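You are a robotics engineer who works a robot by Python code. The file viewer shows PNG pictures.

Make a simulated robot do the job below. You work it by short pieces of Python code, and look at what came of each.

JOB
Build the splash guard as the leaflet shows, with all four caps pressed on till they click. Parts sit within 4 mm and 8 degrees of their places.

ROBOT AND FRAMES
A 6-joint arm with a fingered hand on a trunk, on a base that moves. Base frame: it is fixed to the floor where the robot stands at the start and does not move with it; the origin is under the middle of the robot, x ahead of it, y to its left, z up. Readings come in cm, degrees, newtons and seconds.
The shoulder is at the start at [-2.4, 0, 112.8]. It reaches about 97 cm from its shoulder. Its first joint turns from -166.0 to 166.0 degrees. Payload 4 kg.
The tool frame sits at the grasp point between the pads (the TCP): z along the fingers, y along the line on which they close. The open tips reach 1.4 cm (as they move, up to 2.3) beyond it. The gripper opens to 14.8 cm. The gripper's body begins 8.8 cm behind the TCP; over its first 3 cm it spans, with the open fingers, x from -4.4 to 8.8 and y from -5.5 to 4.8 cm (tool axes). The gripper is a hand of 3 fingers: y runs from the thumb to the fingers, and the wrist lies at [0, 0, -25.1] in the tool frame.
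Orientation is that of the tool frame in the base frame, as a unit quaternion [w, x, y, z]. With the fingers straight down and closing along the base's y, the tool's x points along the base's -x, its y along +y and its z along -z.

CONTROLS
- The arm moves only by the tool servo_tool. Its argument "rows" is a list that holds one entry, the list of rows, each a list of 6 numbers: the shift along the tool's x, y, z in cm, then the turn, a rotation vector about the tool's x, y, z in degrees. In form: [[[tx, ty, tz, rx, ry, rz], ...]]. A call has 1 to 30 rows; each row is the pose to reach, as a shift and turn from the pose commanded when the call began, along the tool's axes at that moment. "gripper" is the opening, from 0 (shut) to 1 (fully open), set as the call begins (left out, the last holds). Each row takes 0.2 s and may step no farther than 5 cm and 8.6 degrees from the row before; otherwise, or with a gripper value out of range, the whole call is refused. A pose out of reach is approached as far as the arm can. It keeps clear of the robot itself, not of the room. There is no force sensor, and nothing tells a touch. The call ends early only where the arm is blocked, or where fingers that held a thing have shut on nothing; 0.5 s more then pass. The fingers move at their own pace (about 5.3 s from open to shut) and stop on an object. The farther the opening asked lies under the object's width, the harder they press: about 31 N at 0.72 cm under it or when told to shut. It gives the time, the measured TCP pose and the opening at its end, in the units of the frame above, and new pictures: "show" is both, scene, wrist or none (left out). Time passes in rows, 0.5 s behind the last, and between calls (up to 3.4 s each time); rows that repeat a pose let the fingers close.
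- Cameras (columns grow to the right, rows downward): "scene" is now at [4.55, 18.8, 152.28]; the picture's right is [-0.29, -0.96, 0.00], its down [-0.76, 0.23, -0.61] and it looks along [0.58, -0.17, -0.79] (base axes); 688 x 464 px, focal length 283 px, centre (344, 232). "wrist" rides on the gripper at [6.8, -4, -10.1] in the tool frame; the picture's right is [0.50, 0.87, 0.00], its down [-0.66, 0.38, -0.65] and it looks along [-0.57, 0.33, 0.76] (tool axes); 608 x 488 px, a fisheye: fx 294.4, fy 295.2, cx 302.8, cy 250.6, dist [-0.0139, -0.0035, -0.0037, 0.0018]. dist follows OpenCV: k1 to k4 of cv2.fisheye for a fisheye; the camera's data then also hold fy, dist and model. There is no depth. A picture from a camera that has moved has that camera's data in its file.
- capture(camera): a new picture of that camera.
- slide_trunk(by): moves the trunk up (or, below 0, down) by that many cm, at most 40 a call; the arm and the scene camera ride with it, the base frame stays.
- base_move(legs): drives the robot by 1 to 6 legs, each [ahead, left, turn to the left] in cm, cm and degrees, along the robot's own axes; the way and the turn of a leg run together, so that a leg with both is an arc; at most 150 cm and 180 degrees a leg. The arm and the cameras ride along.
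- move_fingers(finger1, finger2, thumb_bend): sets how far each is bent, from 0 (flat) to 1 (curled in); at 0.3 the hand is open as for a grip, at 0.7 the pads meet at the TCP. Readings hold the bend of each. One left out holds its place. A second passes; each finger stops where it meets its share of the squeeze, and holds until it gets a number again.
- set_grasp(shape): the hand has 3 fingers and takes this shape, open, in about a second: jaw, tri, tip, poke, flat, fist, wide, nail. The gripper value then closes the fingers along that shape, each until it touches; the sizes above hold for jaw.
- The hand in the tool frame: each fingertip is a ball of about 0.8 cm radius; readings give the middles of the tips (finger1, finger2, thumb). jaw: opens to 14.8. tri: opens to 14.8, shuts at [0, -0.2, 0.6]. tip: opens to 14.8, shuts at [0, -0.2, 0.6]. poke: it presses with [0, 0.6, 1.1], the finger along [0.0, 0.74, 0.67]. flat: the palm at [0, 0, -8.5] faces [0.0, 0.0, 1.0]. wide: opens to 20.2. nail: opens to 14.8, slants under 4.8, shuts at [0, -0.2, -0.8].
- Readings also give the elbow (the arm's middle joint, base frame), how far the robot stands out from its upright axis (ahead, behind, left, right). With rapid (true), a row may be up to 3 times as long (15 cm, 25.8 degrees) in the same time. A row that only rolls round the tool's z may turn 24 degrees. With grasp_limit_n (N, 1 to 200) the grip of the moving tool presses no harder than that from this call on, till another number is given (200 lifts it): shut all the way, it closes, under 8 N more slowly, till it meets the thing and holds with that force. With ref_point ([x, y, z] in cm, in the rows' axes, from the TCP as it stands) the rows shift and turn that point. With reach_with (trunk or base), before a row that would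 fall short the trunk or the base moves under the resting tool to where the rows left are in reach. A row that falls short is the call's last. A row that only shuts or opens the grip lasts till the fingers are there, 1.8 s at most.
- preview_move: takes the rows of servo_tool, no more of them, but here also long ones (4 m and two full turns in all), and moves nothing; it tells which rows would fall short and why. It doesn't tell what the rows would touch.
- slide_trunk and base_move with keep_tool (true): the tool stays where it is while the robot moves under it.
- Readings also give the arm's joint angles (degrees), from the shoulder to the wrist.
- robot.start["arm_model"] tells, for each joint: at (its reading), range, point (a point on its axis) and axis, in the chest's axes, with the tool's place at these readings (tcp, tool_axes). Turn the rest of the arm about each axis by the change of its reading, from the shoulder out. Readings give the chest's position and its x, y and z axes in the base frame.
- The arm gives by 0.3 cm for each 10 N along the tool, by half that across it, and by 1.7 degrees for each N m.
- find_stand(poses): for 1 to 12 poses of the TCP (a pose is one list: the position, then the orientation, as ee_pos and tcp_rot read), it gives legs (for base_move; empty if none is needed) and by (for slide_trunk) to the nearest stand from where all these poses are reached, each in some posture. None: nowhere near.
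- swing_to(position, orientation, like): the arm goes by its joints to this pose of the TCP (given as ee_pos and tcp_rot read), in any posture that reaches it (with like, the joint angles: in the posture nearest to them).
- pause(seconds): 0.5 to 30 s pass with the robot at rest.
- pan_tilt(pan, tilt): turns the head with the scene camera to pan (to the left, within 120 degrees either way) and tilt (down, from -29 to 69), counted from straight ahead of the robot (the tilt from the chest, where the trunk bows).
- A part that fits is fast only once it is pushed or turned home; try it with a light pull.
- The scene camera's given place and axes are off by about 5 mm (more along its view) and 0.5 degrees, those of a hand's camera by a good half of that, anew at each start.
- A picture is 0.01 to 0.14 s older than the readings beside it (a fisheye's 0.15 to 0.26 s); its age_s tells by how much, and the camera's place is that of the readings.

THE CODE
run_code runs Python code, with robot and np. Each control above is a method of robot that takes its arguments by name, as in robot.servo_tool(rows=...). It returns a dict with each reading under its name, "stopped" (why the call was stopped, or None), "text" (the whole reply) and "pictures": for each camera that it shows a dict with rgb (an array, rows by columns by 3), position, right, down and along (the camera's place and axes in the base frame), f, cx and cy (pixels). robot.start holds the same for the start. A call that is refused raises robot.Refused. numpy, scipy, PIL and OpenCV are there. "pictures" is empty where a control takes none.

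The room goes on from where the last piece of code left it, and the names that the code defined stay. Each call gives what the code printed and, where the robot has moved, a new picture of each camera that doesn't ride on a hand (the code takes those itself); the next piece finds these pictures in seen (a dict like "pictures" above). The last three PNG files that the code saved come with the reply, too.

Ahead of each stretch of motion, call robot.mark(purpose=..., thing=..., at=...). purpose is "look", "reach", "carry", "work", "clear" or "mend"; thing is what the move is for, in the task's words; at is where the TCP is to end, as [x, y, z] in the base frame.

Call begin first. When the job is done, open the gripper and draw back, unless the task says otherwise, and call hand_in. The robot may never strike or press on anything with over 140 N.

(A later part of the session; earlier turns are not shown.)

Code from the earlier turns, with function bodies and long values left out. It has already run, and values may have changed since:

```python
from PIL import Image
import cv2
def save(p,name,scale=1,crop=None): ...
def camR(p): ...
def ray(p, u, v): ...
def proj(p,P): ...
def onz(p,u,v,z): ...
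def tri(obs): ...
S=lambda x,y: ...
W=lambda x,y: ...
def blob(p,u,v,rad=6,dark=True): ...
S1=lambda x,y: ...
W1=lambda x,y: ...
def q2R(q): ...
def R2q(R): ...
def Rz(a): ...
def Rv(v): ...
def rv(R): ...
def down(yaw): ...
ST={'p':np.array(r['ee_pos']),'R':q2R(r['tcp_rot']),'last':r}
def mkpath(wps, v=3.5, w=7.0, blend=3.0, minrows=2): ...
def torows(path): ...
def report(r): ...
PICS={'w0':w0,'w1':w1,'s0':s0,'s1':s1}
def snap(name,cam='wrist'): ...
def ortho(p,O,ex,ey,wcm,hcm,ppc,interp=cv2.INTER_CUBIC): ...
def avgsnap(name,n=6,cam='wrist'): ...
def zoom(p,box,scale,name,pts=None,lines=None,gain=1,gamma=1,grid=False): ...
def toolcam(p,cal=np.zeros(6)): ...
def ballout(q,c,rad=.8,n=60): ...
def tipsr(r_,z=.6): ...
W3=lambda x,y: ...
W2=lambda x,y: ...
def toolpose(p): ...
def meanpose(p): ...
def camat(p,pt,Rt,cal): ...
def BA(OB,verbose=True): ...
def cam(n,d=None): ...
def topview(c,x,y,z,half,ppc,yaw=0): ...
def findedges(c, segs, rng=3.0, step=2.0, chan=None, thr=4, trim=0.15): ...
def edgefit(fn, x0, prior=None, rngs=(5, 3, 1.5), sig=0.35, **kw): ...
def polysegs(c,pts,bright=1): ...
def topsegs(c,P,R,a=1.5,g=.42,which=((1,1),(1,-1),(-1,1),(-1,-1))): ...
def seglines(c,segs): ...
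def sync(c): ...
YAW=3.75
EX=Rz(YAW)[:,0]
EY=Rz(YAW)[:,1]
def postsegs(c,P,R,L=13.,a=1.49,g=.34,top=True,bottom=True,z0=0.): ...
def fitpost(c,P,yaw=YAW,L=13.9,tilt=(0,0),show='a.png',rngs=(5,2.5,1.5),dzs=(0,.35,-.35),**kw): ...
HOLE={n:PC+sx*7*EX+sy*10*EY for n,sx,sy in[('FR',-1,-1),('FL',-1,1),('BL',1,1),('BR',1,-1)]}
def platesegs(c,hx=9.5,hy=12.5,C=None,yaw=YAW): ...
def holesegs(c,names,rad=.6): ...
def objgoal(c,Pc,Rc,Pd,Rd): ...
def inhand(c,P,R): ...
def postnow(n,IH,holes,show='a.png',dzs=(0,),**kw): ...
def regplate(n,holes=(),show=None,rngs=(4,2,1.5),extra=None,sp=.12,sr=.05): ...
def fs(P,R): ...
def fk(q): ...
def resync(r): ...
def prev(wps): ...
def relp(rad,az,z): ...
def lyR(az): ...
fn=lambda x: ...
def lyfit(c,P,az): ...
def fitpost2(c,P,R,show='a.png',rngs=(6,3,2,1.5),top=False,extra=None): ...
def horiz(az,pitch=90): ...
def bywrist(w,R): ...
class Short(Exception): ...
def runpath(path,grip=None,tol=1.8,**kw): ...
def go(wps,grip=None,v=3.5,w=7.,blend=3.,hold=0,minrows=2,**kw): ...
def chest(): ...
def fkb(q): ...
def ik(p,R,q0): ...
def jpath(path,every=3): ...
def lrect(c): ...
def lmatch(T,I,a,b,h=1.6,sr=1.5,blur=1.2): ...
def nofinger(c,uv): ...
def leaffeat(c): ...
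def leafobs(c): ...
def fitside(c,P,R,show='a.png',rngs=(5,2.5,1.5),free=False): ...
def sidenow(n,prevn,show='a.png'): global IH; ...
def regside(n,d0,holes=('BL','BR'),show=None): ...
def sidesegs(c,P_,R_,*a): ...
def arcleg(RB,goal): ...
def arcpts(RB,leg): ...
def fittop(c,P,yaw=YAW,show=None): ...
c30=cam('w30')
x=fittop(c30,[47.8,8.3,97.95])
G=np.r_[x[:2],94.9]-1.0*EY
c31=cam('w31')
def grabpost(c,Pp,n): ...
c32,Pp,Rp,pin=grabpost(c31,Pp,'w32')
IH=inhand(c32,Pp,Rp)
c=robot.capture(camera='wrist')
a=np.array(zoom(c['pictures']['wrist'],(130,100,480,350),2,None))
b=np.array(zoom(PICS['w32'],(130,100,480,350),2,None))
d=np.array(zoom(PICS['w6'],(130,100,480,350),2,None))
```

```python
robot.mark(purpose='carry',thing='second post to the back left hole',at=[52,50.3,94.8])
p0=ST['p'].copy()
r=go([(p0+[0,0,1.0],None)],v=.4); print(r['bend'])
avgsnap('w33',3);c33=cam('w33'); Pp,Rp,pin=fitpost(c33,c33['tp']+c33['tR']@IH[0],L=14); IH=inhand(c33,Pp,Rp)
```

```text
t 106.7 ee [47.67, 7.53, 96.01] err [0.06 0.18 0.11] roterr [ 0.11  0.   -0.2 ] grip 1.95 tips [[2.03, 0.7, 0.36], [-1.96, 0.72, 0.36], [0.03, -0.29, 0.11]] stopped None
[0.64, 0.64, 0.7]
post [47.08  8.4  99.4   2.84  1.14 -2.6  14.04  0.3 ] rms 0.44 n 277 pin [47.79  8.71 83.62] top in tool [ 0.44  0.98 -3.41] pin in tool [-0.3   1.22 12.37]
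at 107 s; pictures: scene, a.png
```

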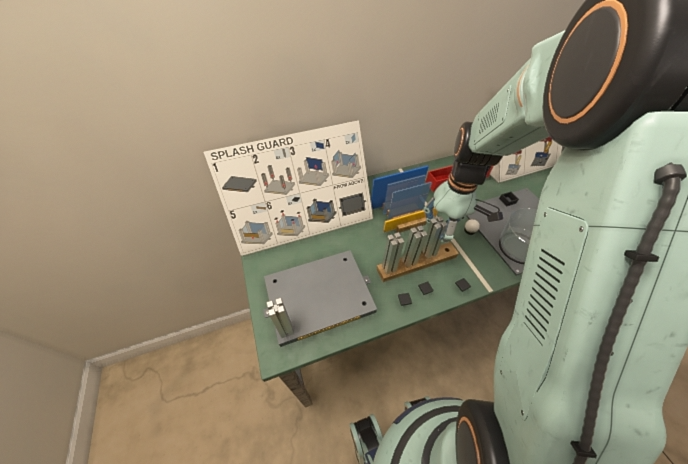

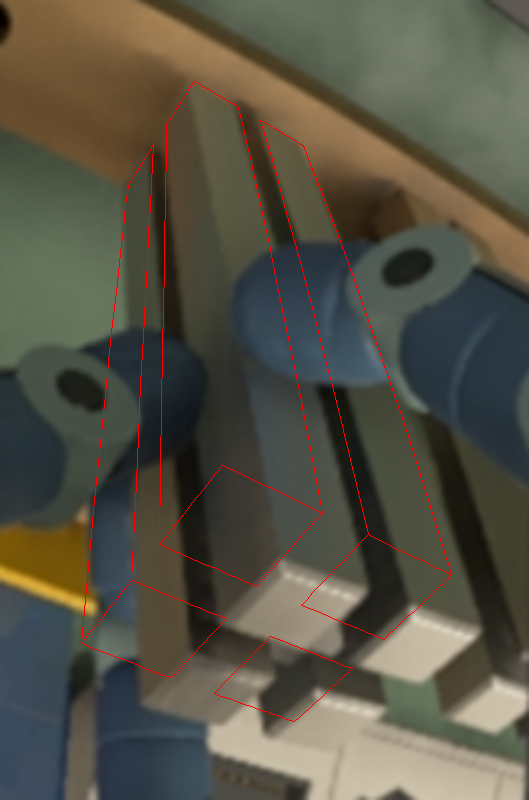

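```python
for dy in(2.0,2.3):
    Pp,Rp,pin=fitpost(c33,c33['tp']+c33['tR']@[-.2,dy,-3.5],L=14,tilt=(-(dy-1)/16*57,0))
```

```text
post [47.59  9.5  99.45  3.48 -4.05 -0.44 14.    0.29] rms 0.23 n 476 pin [47.71  8.38 83.69] top in tool [-0.14  2.04 -3.46] pin in tool [-0.19  0.89 12.3 ]
post [47.59  9.5  99.45  3.51 -4.04 -0.45 14.    0.29] rms 0.23 n 478 pin [47.71  8.38 83.69] top in tool [-0.14  2.04 -3.46] pin in tool [-0.19  0.89 12.3 ]
at 107 s; pictures: a.png
```

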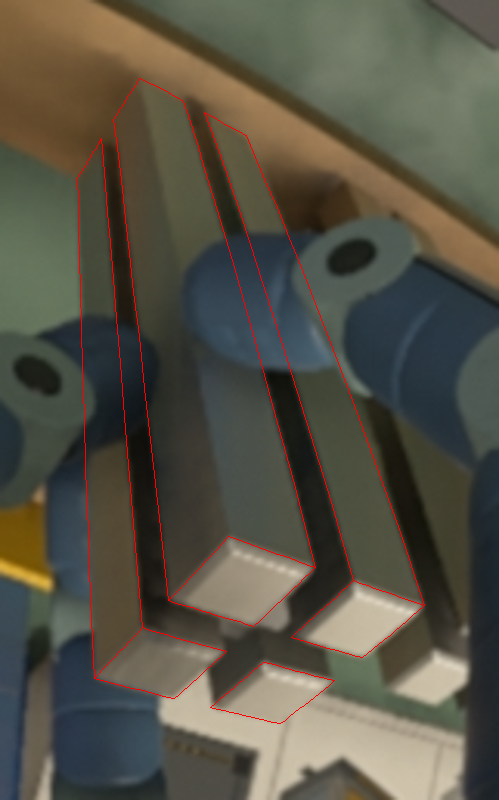

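```python
robot.mark(purpose='mend',thing='second post: set back in the rack for a safer grip',at=(ST['p']-.9*EY-[0,0,1.4]).tolist())
a=ST['p'].copy();R_=ST['R']
r=runpath([(a-.55*EY-[0,0,.8],R_),(a-.95*EY-[0,0,1.4],R_),(a-.95*EY-[0,0,1.4],R_)],grip=.19); print(r['bend'])
avgsnap('w34',3);c34=cam('w34'); Pp,Rp,pin=fitpost(c34,[47.75,8.48,97.9],L=14); save(PICS['w34'],'b.png',2)
```

```text
t 107.8 ee [47.76, 6.38, 94.53] err [ 0.09 -0.03  0.03] roterr [ 0.11  0.   -0.2 ] grip 2.54 tips [[2.09, 0.82, 0.49], [-2.37, 0.85, 0.36], [-0.06, -0.61, 0.18]] stopped None
[0.63, 0.62, 0.68]
post [47.77  8.38 98.11  3.52 -0.01 -0.25 13.97  0.3 ] rms 0.23 n 477 pin [47.84  8.38 82.31] top in tool [-0.21  1.98 -3.49] pin in tool [-0.28  1.93 12.31]
at 108 s; pictures: scene, a.png, b.png
```

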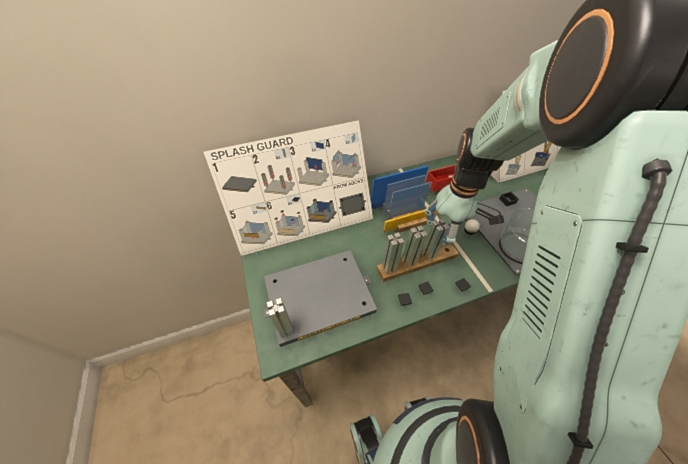

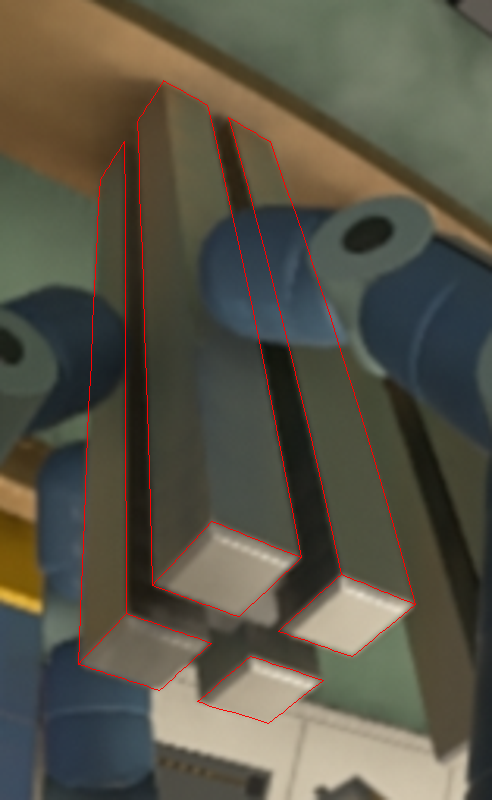

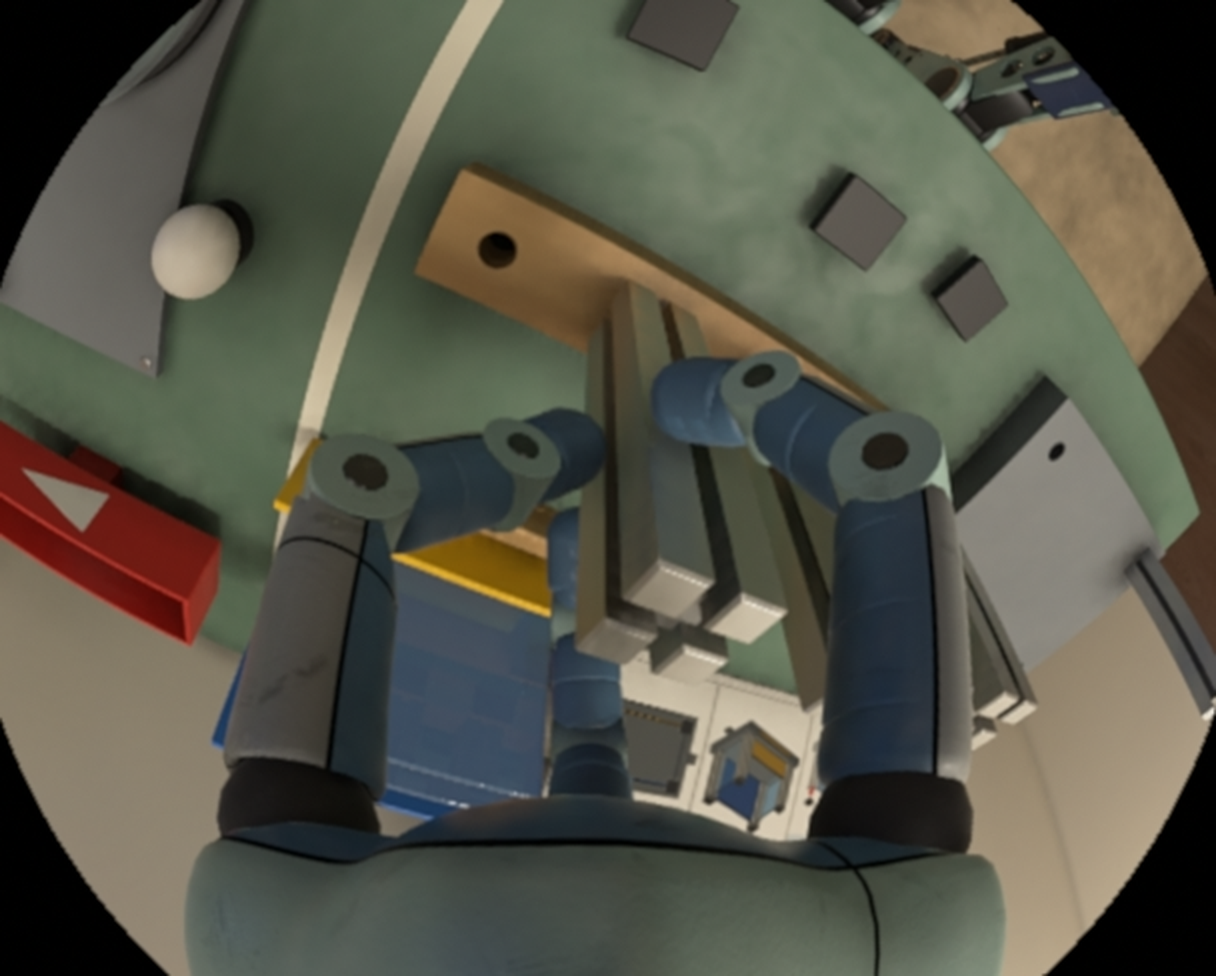

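```python
a=ST['p'].copy();R_=ST['R']; d=3.7*EY+.1*EX+[0,0,.3]
r=runpath([(a,R_)]*2,grip=.58)
assert r['grip_width']>5
r=go([(a+d,None)],v=.8)
avgsnap('w35',3);c35=cam('w35'); Pp,Rp,pin=fitpost(c35,[47.77,8.42,97.9],L=14); save(PICS['w35'],'b.png',2)
```

```text
t 108.8 ee [47.77, 6.38, 94.53] err [ 0.1  -0.03  0.03] roterr [ 0.   0.  -0.2] grip 8.55 tips [[4.45, 2.61, 0.55], [-4.48, 2.44, 0.63], [-0.09, -5.09, 0.62]] stopped None
t 110.4 ee [47.63, 10.25, 95.03] err [0.1  0.15 0.23] roterr [ 0.   0.  -0.2] grip 8.54 tips [[4.45, 2.61, 0.55], [-4.48, 2.44, 0.63], [-0.09, -5.09, 0.62]] stopped None
post [47.83  8.4  98.19  5.7  -0.1  -0.13 13.94  0.3 ] rms 0.24 n 385 pin [47.86  8.37 82.39] top in tool [-0.13 -1.81 -3.16] pin in tool [-0.18 -1.86 12.64]
at 110 s; pictures: scene, a.png, b.png
```

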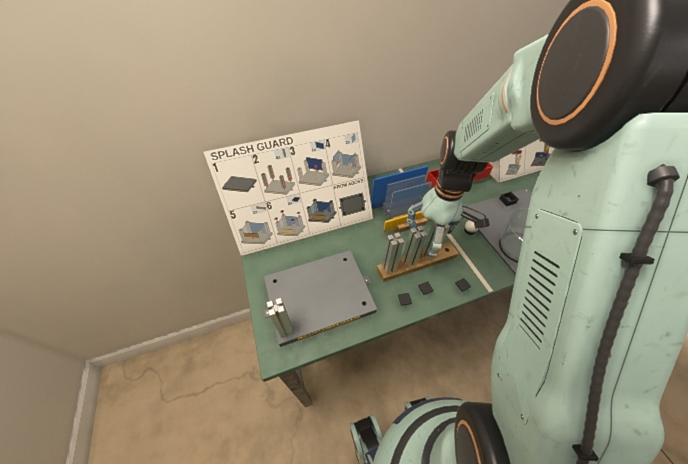

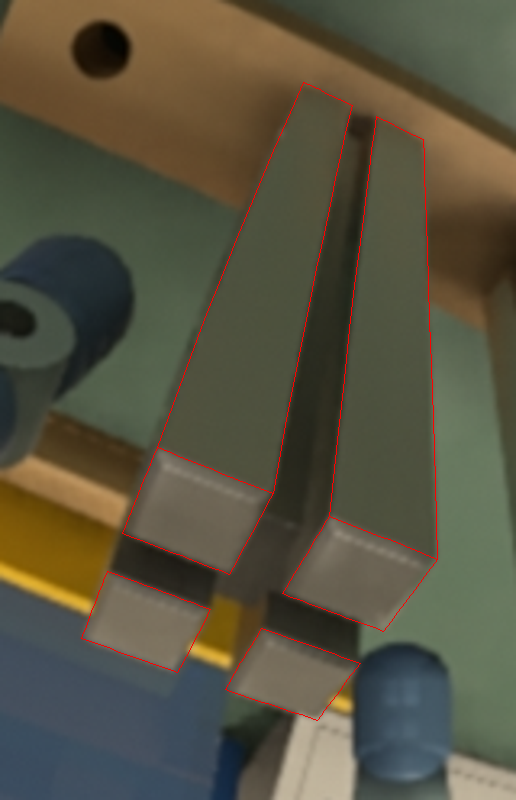

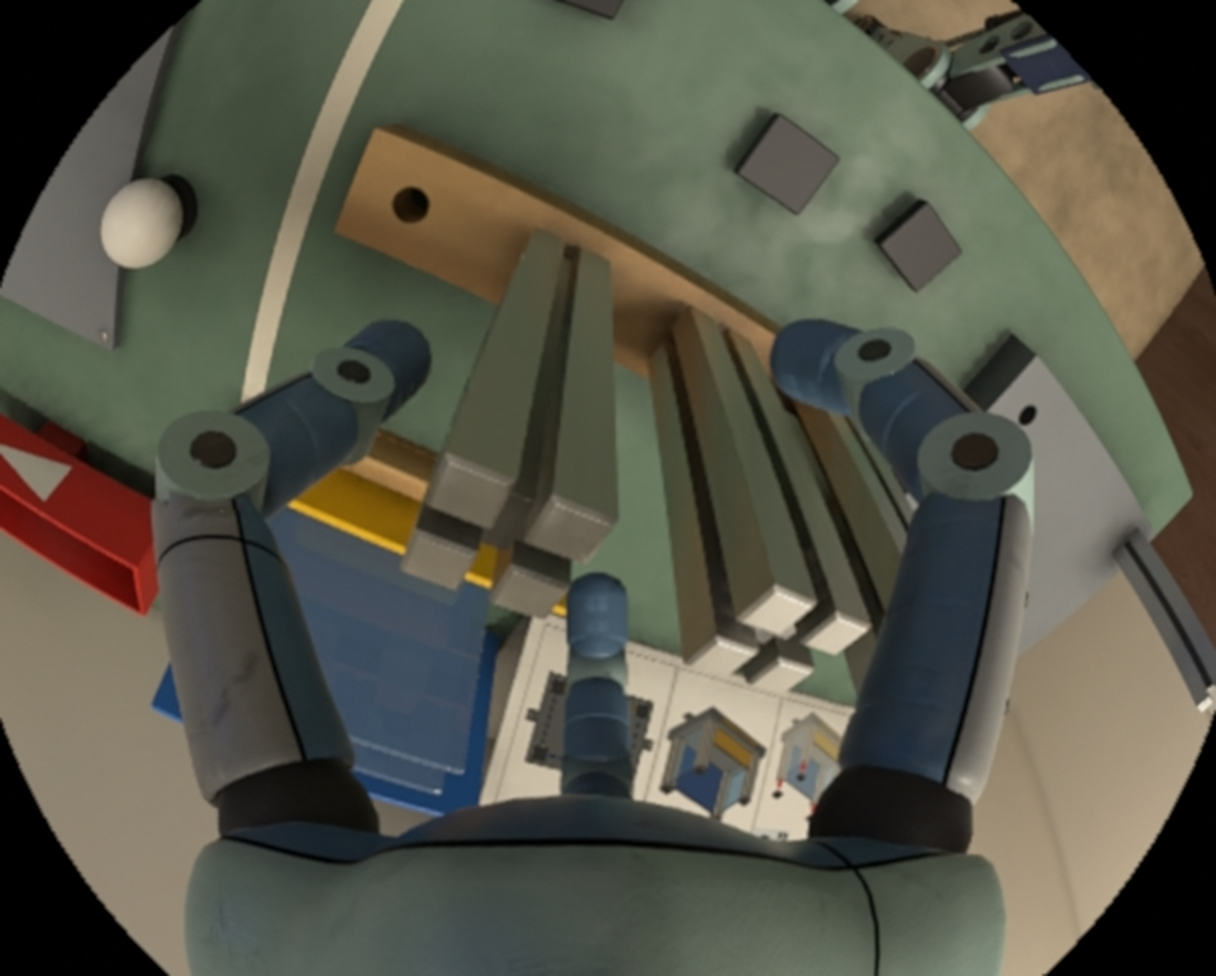

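```python
r=runpath([(ST['p'],ST['R'])]*8,grip=0.,grasp_limit_n=20); print(r['bend'])
avgsnap('w36',3);c36=cam('w36'); Pp,Rp,pin=fitpost(c36,Pp+[0,0,.2],yaw=5,L=14); save(PICS['w36'],'b.png',2); IH=inhand(c36,Pp,Rp)
```

```text
t 114.4 ee [47.6, 10.1, 94.86] err [ 0.07 -0.    0.06] roterr [ 0.11  0.   -0.08] grip 2.94 tips [[2.04, 0.78, 0.54], [-1.92, 0.95, 0.46], [-0.01, -2.02, 0.54]] stopped None
[0.62, 0.64, 0.63]
post [47.89  8.49 98.28  9.28 -0.88 -0.14 14.    0.29] rms 0.39 n 123 pin [47.92  8.25 82.49] top in tool [-0.19 -1.57 -3.46] pin in tool [-0.21 -1.83 12.34]
at 114 s; pictures: scene, a.png, b.png
```

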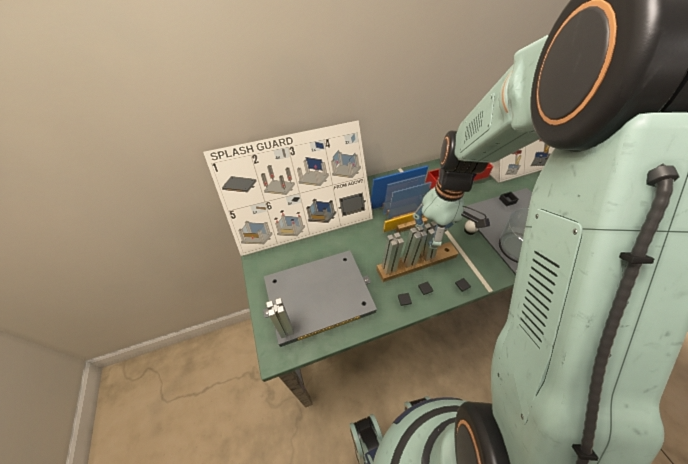

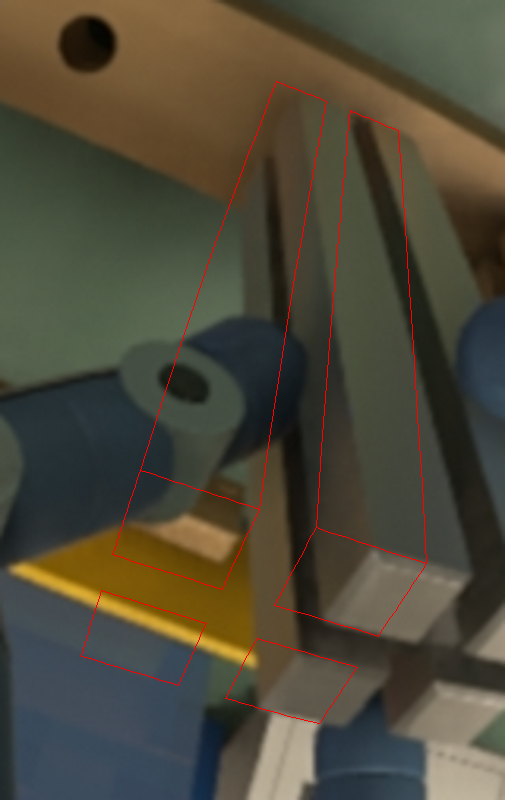

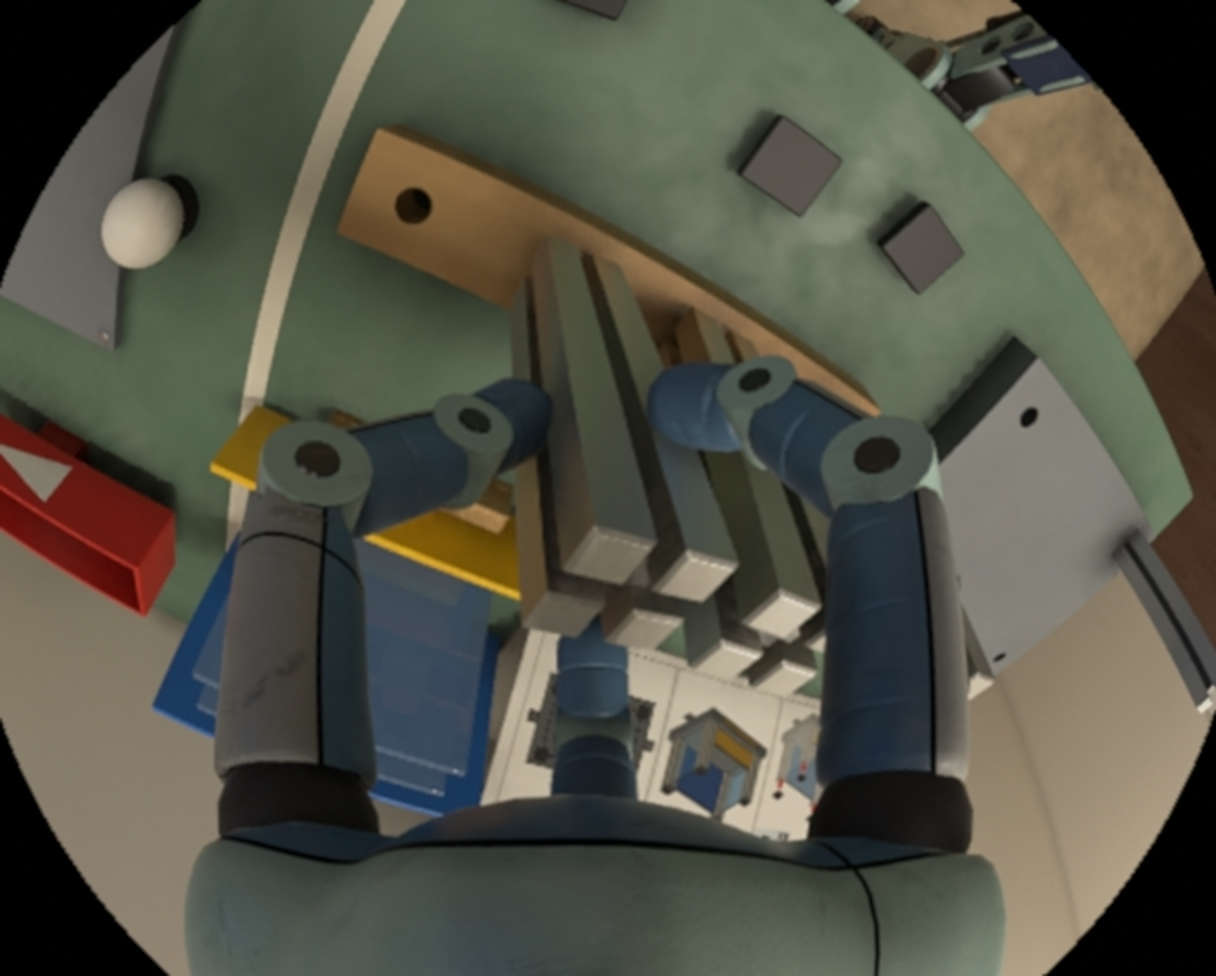

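```python
Pp,Rp,pin=fitpost(c36,c36['tp']+c36['tR']@[-.13,.7,-3.4],yaw=5,L=14,tilt=(-9,0)); IH=inhand(c36,Pp,Rp)
c=robot.capture(camera='wrist')['pictures']['wrist']; print(np.abs(cv2.GaussianBlur(c['rgb'].astype('f4')-PICS['w36']['rgb'],(0,0),1.5))[150:350,200:400].max())
```

```text
post [47.58 10.75 98.1   5.48 -8.72 -1.01 13.97  0.29] rms 0.19 n 514 pin [47.86  8.35 82.49] top in tool [-0.03  0.7  -3.27] pin in tool [-0.15 -1.72 12.34]
7.193433
at 114 s; pictures: a.png
```

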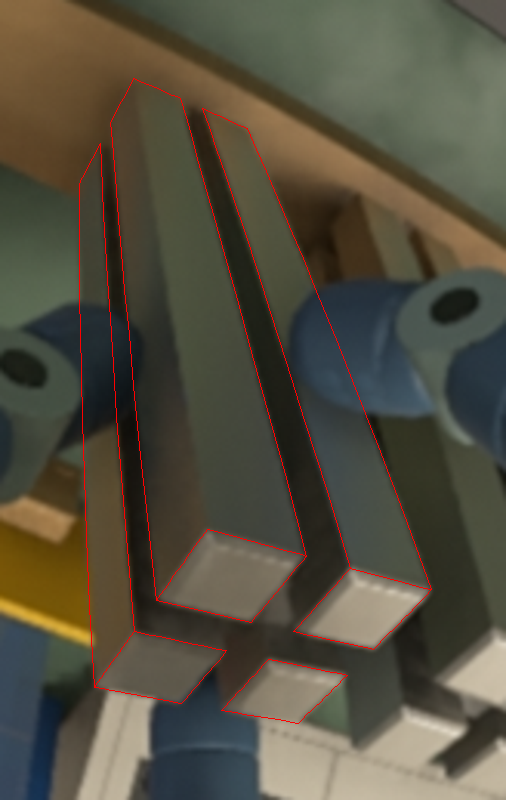

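```python
robot.mark(purpose='carry',thing='second post to the back left hole',at=[52,51.2,94.8])
g=objgoal(c36,pin,Rp,[47.85,8.4,pin[2]+.1],Rz(YAW))
r=go([g,(g[0]+[0,0,.7],None)],v=.6,w=2.5,blend=.2)
def heldnow(n,show='a.png',holes=None,dzs=(0,)):
    global IH
    avgsnap(n,3); c=cam(n) if holes is None else regplate(n,holes,sp=.4,sr=.3,rngs=(7,3,1.5)); P=c['tp']+c['tR']@IH[0]; R=c['tR']@IH[1]
    P,R,pin=fitpost(c,P,np.degrees(np.arctan2(R[1,0],R[0,0])),14,(-np.degrees(R[1,2]),np.degrees(R[0,2])),show,dzs=dzs); IH=inhand(c,P,R); return c,P,R,P-16.1*R[:,2]
c37,Pp,Rp,pin=heldnow('w37')
```

```text
t 115.9 ee [47.86, 8.38, 95.81] err [0.13 0.12 0.09] roterr [-0.16  0.08  0.18] grip 2.87 tips [[1.92, 1.25, 0.56], [-2.05, 0.94, 0.62], [0.0, -1.67, 0.4]] stopped None
post [48.19  9.01 99.18 -0.   -2.    1.57 14.    0.29] rms 0.21 n 537 pin [47.75  8.46 83.39] top in tool [-0.25  1.11 -3.26] pin in tool [ 0.08 -1.78 12.27]
at 116 s; pictures: scene, a.png
```

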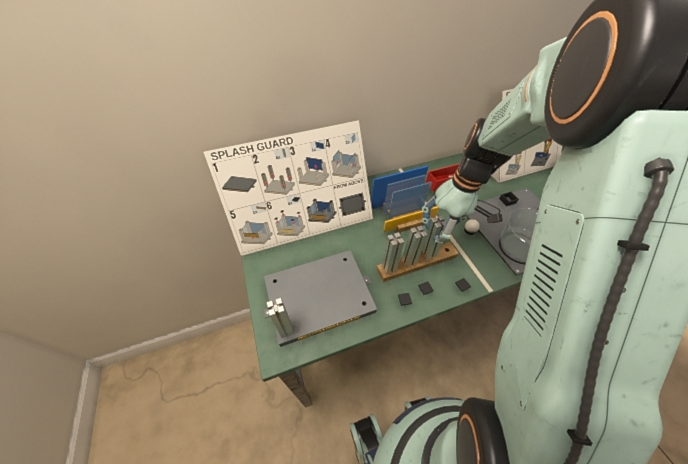

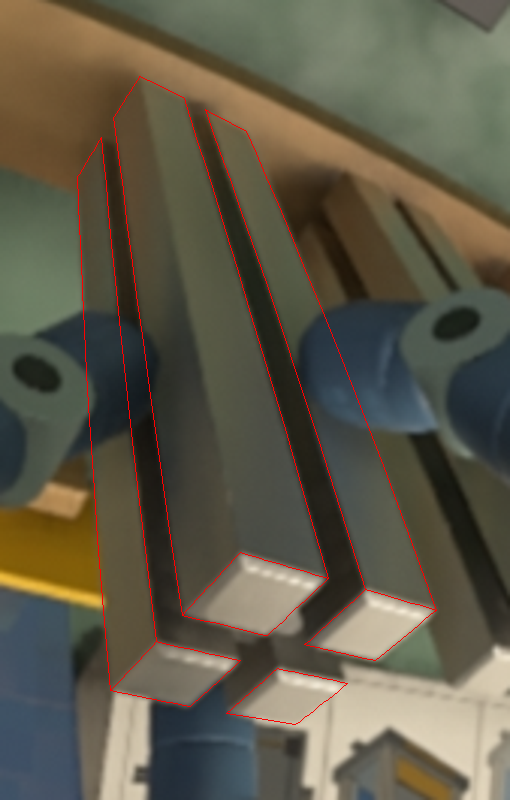

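```python
p0=ST['p'].copy()
r=go([(p0+[0,0,2.6],None)],v=.9)
assert r['fingertips'][2][1]<-1.35
c38,Pp,Rp,pin=heldnow('w38',None)
g=objgoal(c38,pin,Rp,HOLE['BL']+[0,0,1.3],Rz(YAW))
r=go([(p0+[0,0,4.8],None),(p0+5.8*EX+[0,0,4.8],None),(p0+5.8*EX+20*EY+[0,0,4.8],g[1]),(g[0]+[0,0,1.5],None),g],v=3,blend=1.6)
c39,Pp,Rp,pin=heldnow('w39',holes=['BR']); print(pin-HOLE['BL']); save(PICS['w39'],'b.png',2)
```

```text
t 118.1 ee [47.79, 8.29, 98.38] err [0.06 0.03 0.06] roterr [ 0.3  -0.02  0.16] grip 2.93 tips [[2.01, 1.3, 0.49], [-2.0, 1.1, 0.62], [0.0, -1.67, 0.4]] stopped None
post [ 47.94   8.96 101.78   1.46  -1.5    1.33  14.01   0.29] rms 0.20 n 531 pin [47.57  8.54 85.99] top in tool [-0.19  1.17 -3.25] pin in tool [ 0.08 -1.71 12.28]
t 122.4 ee [51.69, 50.78, 98.18] err [-0.15  0.05  0.28] roterr [-0.14 -0.01 -0.04] grip 2.91 tips [[2.15, 1.35, 0.48], [-2.0, 1.1, 0.62], [0.0, -1.67, 0.4]] stopped None
reg [ 0.23 -0.06 -0.01  0.06 -0.01 -0.01] rms 0.18 n 147 tcp [51.93 50.75 98.2 ]
post [ 51.98  51.25 101.56   4.99   1.14  -0.34  14.02   0.29] rms 0.20 n 522 pin [52.07 51.56 85.76] top in tool [-0.13  1.08 -3.22] pin in tool [ 0.01 -1.41 12.38]
[0.13 0.23 1.48]
at 122 s; pictures: scene, a.png, b.png
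```

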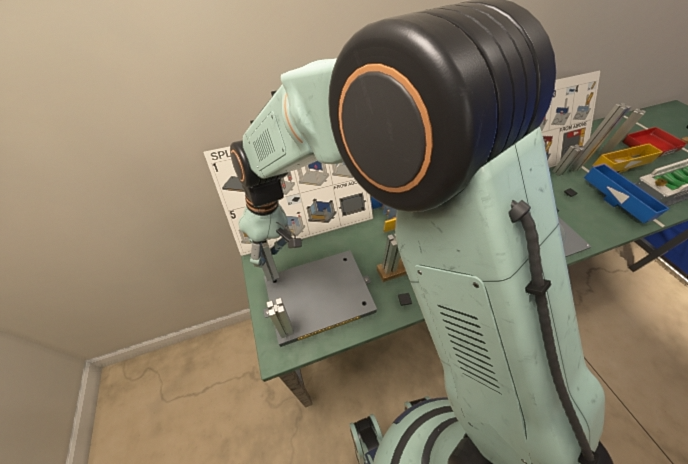

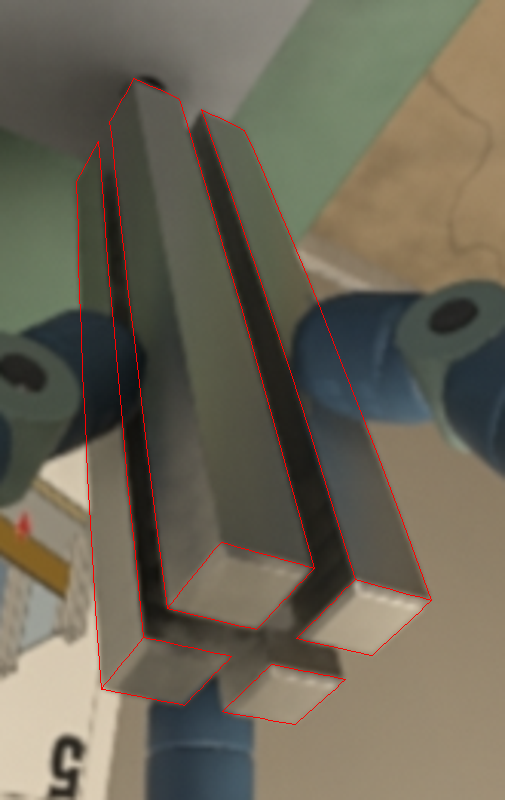

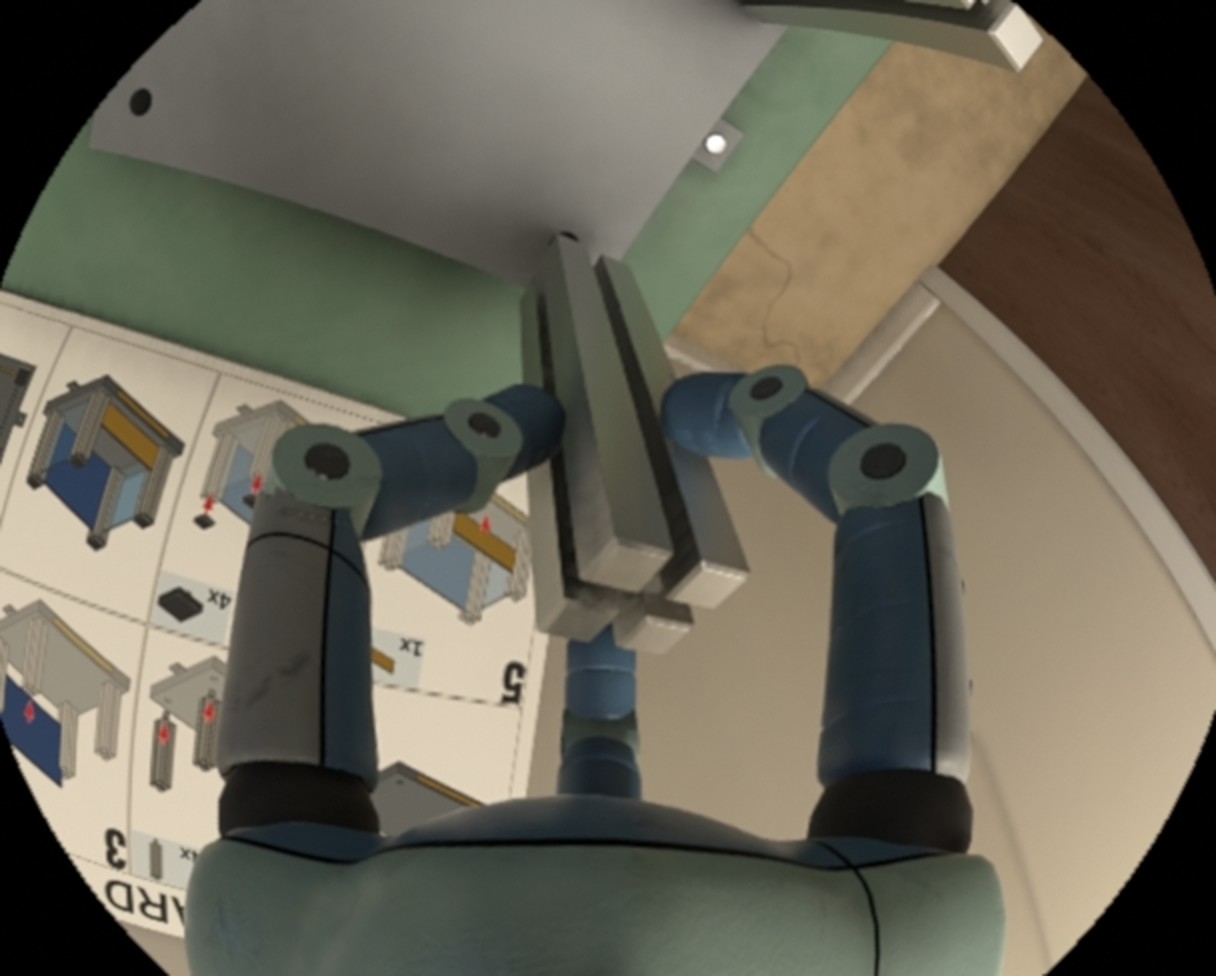

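```python
NI=[100]
def nn(): NI[0]+=1; return 'w%d'%NI[0]
def startpin(c,Rp,pin,h,holes,off=(.04,.05,0)):
    T=HOLE[h]+off
    go([objgoal(c,pin,Rp,T+[0,0,.35],Rz(YAW))],v=.6,w=1.2)
    c,P,Rp,pin=heldnow(nn(),None,holes); print('  ->',pin-T)
    for i in range(3):
        e=T-pin
        if np.hypot(*e[:2])<.09: break
        go([(ST['p']+[e[0],e[1],min(0,e[2]+.3)],None)],v=.3)
        c,P,Rp,pin=heldnow(nn(),None,holes); print('  ->',pin-T)
    e=T-pin
    go([(ST['p']+[.7*e[0],.7*e[1],-.05],None),(ST['p']+[.7*e[0],.7*e[1],e[2]-.4],None)],v=.3,blend=.02)
    c,P,Rp,pin=heldnow(nn(),'a.png',holes); print('  ->',pin-T)
    return c,P,Rp,pin
c,Pp,Rp,pin=startpin(c39,Rp,pin,'BL',['BR'])
```

```text
t 123.7 ee [51.86, 50.88, 97.09] err [0.04 0.08 0.31] roterr [ 0.3  -0.08  0.3 ] grip 2.91 tips [[2.11, 1.2, 0.51], [-1.98, 1.2, 0.49], [0.0, -1.67, 0.4]] stopped None
reg [ 0.01 -0.04 -0.08 -0.   -0.17  0.02] rms 0.21 n 151 tcp [51.9  50.78 96.88]
post [ 51.91  51.25 100.23   4.5    0.88  -0.67  14.01   0.29] rms 0.20 n 530 pin [52.1  51.49 84.44] top in tool [-0.08  1.01 -3.23] pin in tool [-0.08 -1.35 12.39]
  -> [0.12 0.11 0.15]
t 124.6 ee [51.68, 50.81, 96.97] err [-0.02  0.11  0.19] roterr [ 0.3  -0.08  0.3 ] grip 2.88 tips [[2.11, 1.2, 0.51], [-1.98, 1.2, 0.49], [0.01, -1.69, 0.5]] stopped None
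reg [ 0.14 -0.11 -0.14  0.15 -0.1   0.07] rms 0.19 n 150 tcp [51.82 50.71 96.92]
post [ 51.83  51.1  100.25   4.48   1.8   -0.63  14.03   0.29] rms 0.19 n 523 pin [52.01 51.6  84.46] top in tool [-0.08  0.95 -3.22] pin in tool [-0.08 -1.2  12.43]
  -> [0.03 0.22 0.18]
t 125.5 ee [51.75, 50.53, 96.93] err [0.08 0.05 0.15] roterr [ 0.3  -0.08  0.3 ] grip 2.94 tips [[2.11, 1.2, 0.51], [-1.98, 1.2, 0.49], [-0.07, -1.66, 0.37]] stopped None
reg [ 0.11 -0.02 -0.07  0.03 -0.15  0.02] rms 0.19 n 149 tcp [51.85 50.56 96.84]
post [ 51.85  51.02 100.19   4.44   0.87  -0.7   14.02   0.29] rms 0.19 n 527 pin [52.05 51.26 84.39] top in tool [-0.08  1.   -3.23] pin in tool [-0.09 -1.36 12.39]
  -> [ 0.07 -0.12  0.11]
t 126.4 ee [51.63, 50.61, 97.06] err [0.02 0.01 0.28] roterr [ 0.3  -0.08  0.3 ] grip 2.86 tips [[2.11, 1.2, 0.51], [-1.98, 1.2, 0.49], [0.0, -1.67, 0.53]] stopped None
reg [ 0.08 -0.03 -0.12  0.11 -0.14  0.02] rms 0.21 n 150 tcp [51.68 50.58 96.87]
post [ 51.69  51.05 100.22   4.51   0.82  -0.67  14.     0.29] rms 0.20 n 527 pin [51.87 51.28 84.42] top in tool [-0.08  1.01 -3.23] pin in tool [-0.08 -1.38 12.39]
  -> [-0.11 -0.11  0.14]
t 127.7 ee [51.63, 50.7, 96.49] err [-0.05  0.03  0.25] roterr [ 0.3  -0.08  0.3 ] grip 2.92 tips [[2.11, 1.2, 0.51], [-1.98, 1.2, 0.49], [-0.04, -1.72, 0.39]] stopped None
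reg [ 0.15 -0.05 -0.12  0.1  -0.17  0.02] rms 0.21 n 149 tcp [51.76 50.64 96.37]
post [51.76 51.07 99.71  4.49  1.41 -0.83 13.98  0.29] rms 0.20 n 526 pin [51.99 51.46 83.91] top in tool [-0.07  0.97 -3.22] pin in tool [-0.11 -1.27 12.42]
  -> [ 0.01  0.08 -0.37]
at 128 s; pictures: scene, a.png
```

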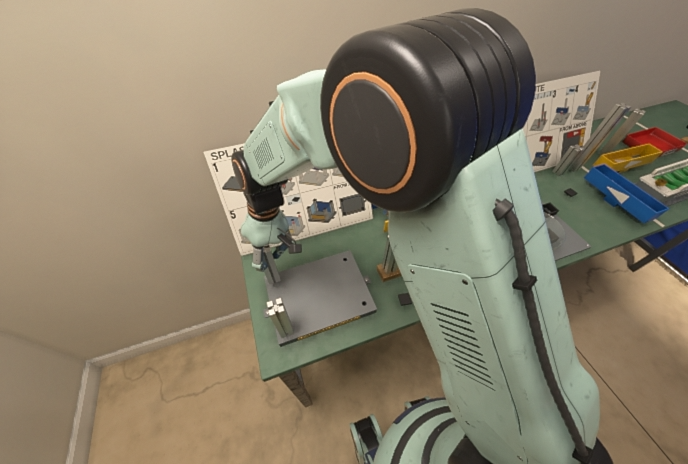

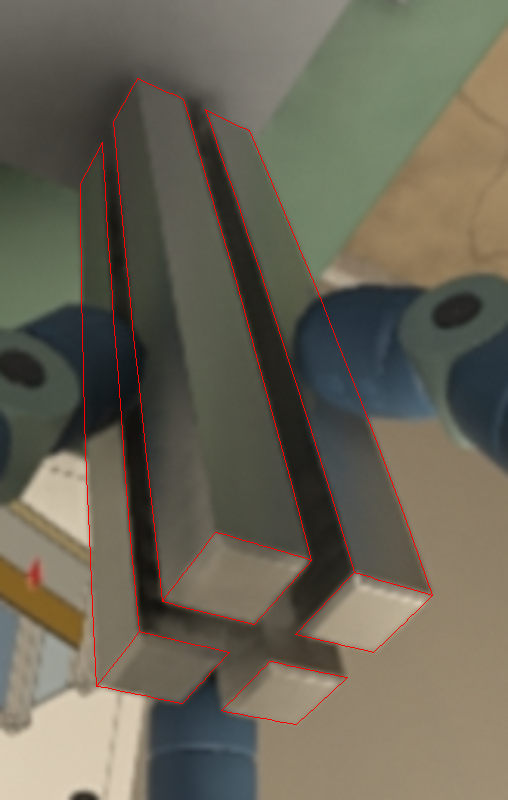

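```python
def seat(c,Pp,Rp,pin,h,holes,extra=.35):
    piv=pin+Rp[:,2]*.3
    g=objgoal(c,piv,Rp,np.r_[HOLE[h][:2]+[.03,.04],piv[2]],Rz(YAW)); dz=Pp[2]-97.98
    robot.mark(purpose='work',thing='press the post home in its hole',at=(g[0]-[0,0,dz+extra]).tolist())
    go([(g[0]-[0,0,.4],g[1]),(g[0]-[0,0,dz+extra],None)],v=.4,w=1,blend=.1)
    c,P,R,pin=heldnow(nn(),'a.png',holes,dzs=(0,.3)); print('  ->',P-HOLE[h]); return c,P,R,pin
c,Pp,Rp,pin=seat(c,Pp,Rp,pin,'BL',['BR'])
```

```text
t 129.8 ee [51.78, 50.97, 94.66] err [-0.06  0.07  0.48] roterr [0.31 0.02 0.3 ] grip 2.92 tips [[2.11, 1.2, 0.51], [-1.79, 1.15, 0.47], [-0.02, -1.66, 0.45]] stopped None
reg [ 0.09 -0.1  -0.09  0.1  -0.07 -0.02] rms 0.20 n 158 tcp [51.92 50.86 94.59]
post [51.94 51.36 97.99  3.75  0.08 -0.23 13.99  0.29] rms 0.19 n 516 pin [52.   51.39 82.19] top in tool [-0.02  0.97 -3.3 ] pin in tool [-0.18 -1.23 12.35]
  -> [-0.01  0.03 14.01]
at 130 s; pictures: scene, a.png
```

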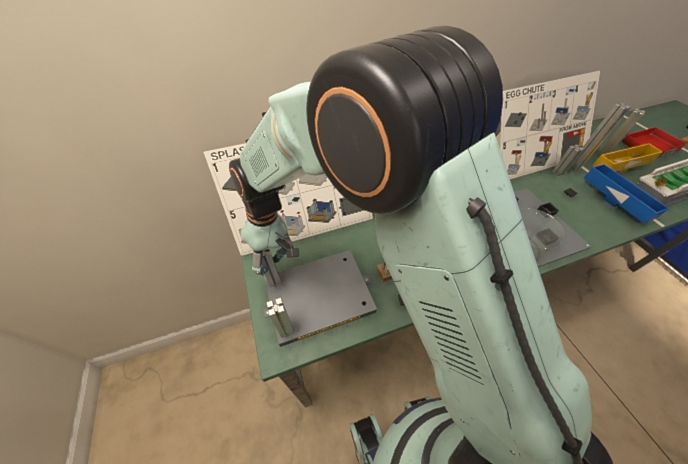

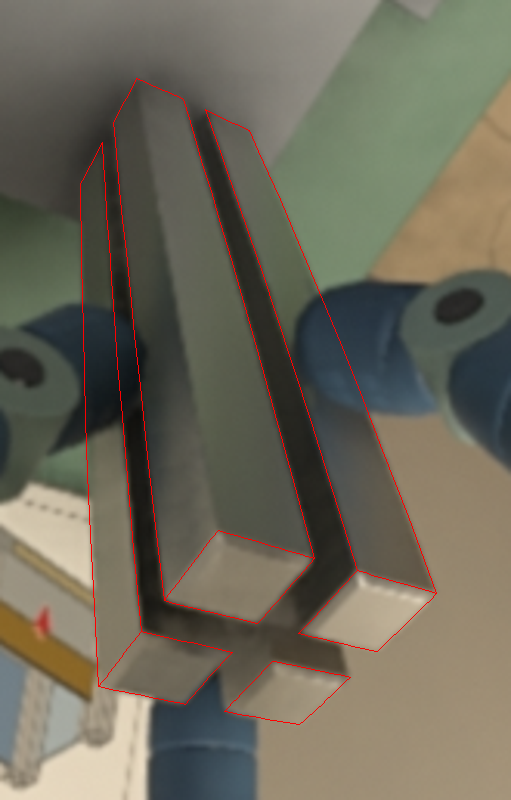

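```python
def release(h,holes):
    robot.mark(purpose='clear',thing='post just placed',at=(ST['p']+[0,0,7]).tolist())
    runpath([(ST['p'],ST['R'])]*2,grip=.44)
    return heldnow(nn(),'a.png',holes,dzs=(0,.3))
c,Pp,Rp,pin=release('BL',['BR'])
```

```text
t 131.2 ee [51.84, 51.08, 94.48] err [-0.    0.18  0.3 ] roterr [0.19 0.14 0.19] grip 6.68 tips [[3.6, 1.95, 0.52], [-3.52, 2.1, 0.56], [-0.01, -4.11, 0.62]] stopped None
reg [-0.04 -0.11 -0.21  0.1  -0.3   0.  ] rms 0.20 n 155 tcp [51.91 50.98 94.28]
post [51.86 51.42 97.99  2.77  0.11 -0.53 13.98  0.29] rms 0.16 n 580 pin [52.   51.45 82.19] top in tool [ 0.05  0.95 -3.61] pin in tool [-0.16 -1.2  12.04]
at 131 s; pictures: scene, a.png
```

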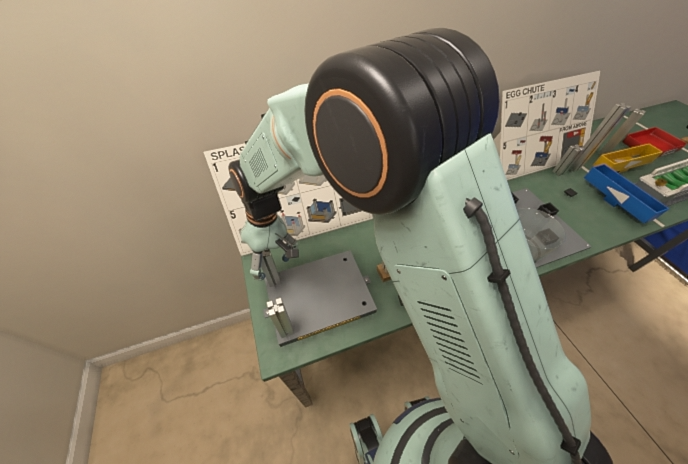

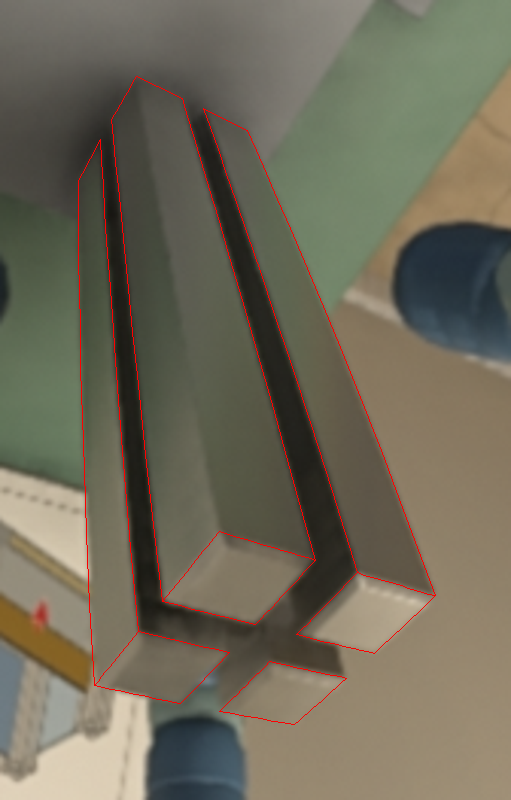

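```python
def topost(P):
    G=np.r_[P,94.9]-.15*EY
    go([(ST['p']+[0,0,3.5],None)],v=2.5)  if False else None
    robot.mark(purpose='reach',thing='next post in the rack',at=G.tolist())
    go([(np.r_[ST['p'][:2],103.5],None),(np.r_[G[:2],103.5],down(YAW)),(G,None)],v=3.2,blend=2.5)
    n=nn();avgsnap(n,3);c=cam(n); return (c,*fitpost(c,np.r_[P,97.95],L=14))
c,Pp,Rp,pin=topost([47.35,14.6])
```

```text
t 135.5 ee [47.23, 14.61, 94.98] err [-0.13  0.16  0.08] roterr [ 0.35 -0.22  0.15] grip 6.69 tips [[3.6, 1.95, 0.52], [-3.43, 2.13, 0.48], [-0.01, -4.11, 0.62]] stopped None
post [47.23 14.7  98.01  3.72 -0.13 -0.24 13.87  0.29] rms 0.22 n 518 pin [47.3  14.67 82.21] top in tool [ 0.    0.12 -3.03] pin in tool [-0.02  0.   12.77]
at 135 s; pictures: scene, a.png
```

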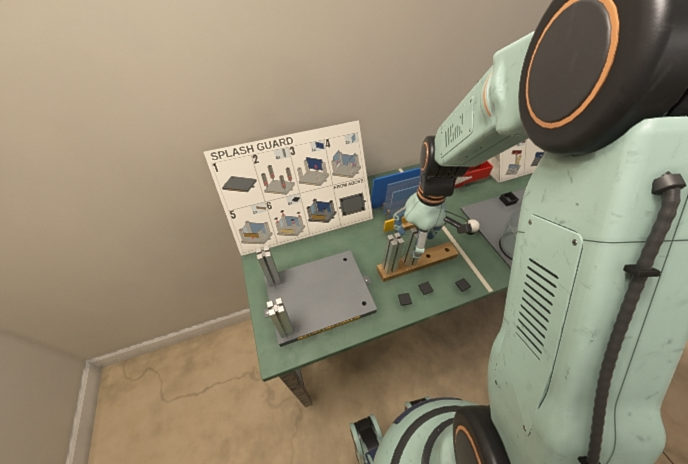

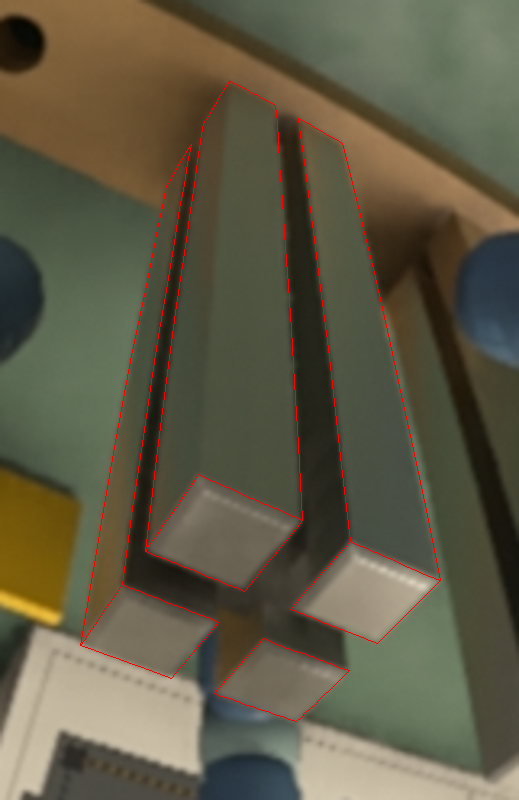

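```python
def closepost(c,Pp,Rp):
    global IH
    t=c['tR'].T@(Pp-c['tp']); d=c['tR']@[t[0]+.08,t[1]-.15,0]; d[2]=0
    IH=(np.array([-.1,.4,t[2]-.2]),inhand(c,Pp,Rp)[1])
    go([(ST['p']+d,None)],grip=0.0,hold=9,grasp_limit_n=20)
    return heldnow(nn(),dzs=(0,.3))
c,Pp,Rp,pin=closepost(c,Pp,Rp)
```

```text
t 139.6 ee [47.24, 14.66, 94.91] err [-0.04  0.25  0.01] roterr [ 0.35 -0.22  0.15] grip 2.94 tips [[1.82, 0.93, 0.53], [-2.17, 1.27, 0.46], [-0.02, -1.65, 0.35]] stopped None
post [47.56 15.36 98.15  3.1  -2.88  0.61 13.99  0.3 ] rms 0.21 n 492 pin [47.39 14.56 82.37] top in tool [-0.4   0.75 -3.22] pin in tool [-0.14 -0.11 12.55]
at 140 s; pictures: scene, a.png
```

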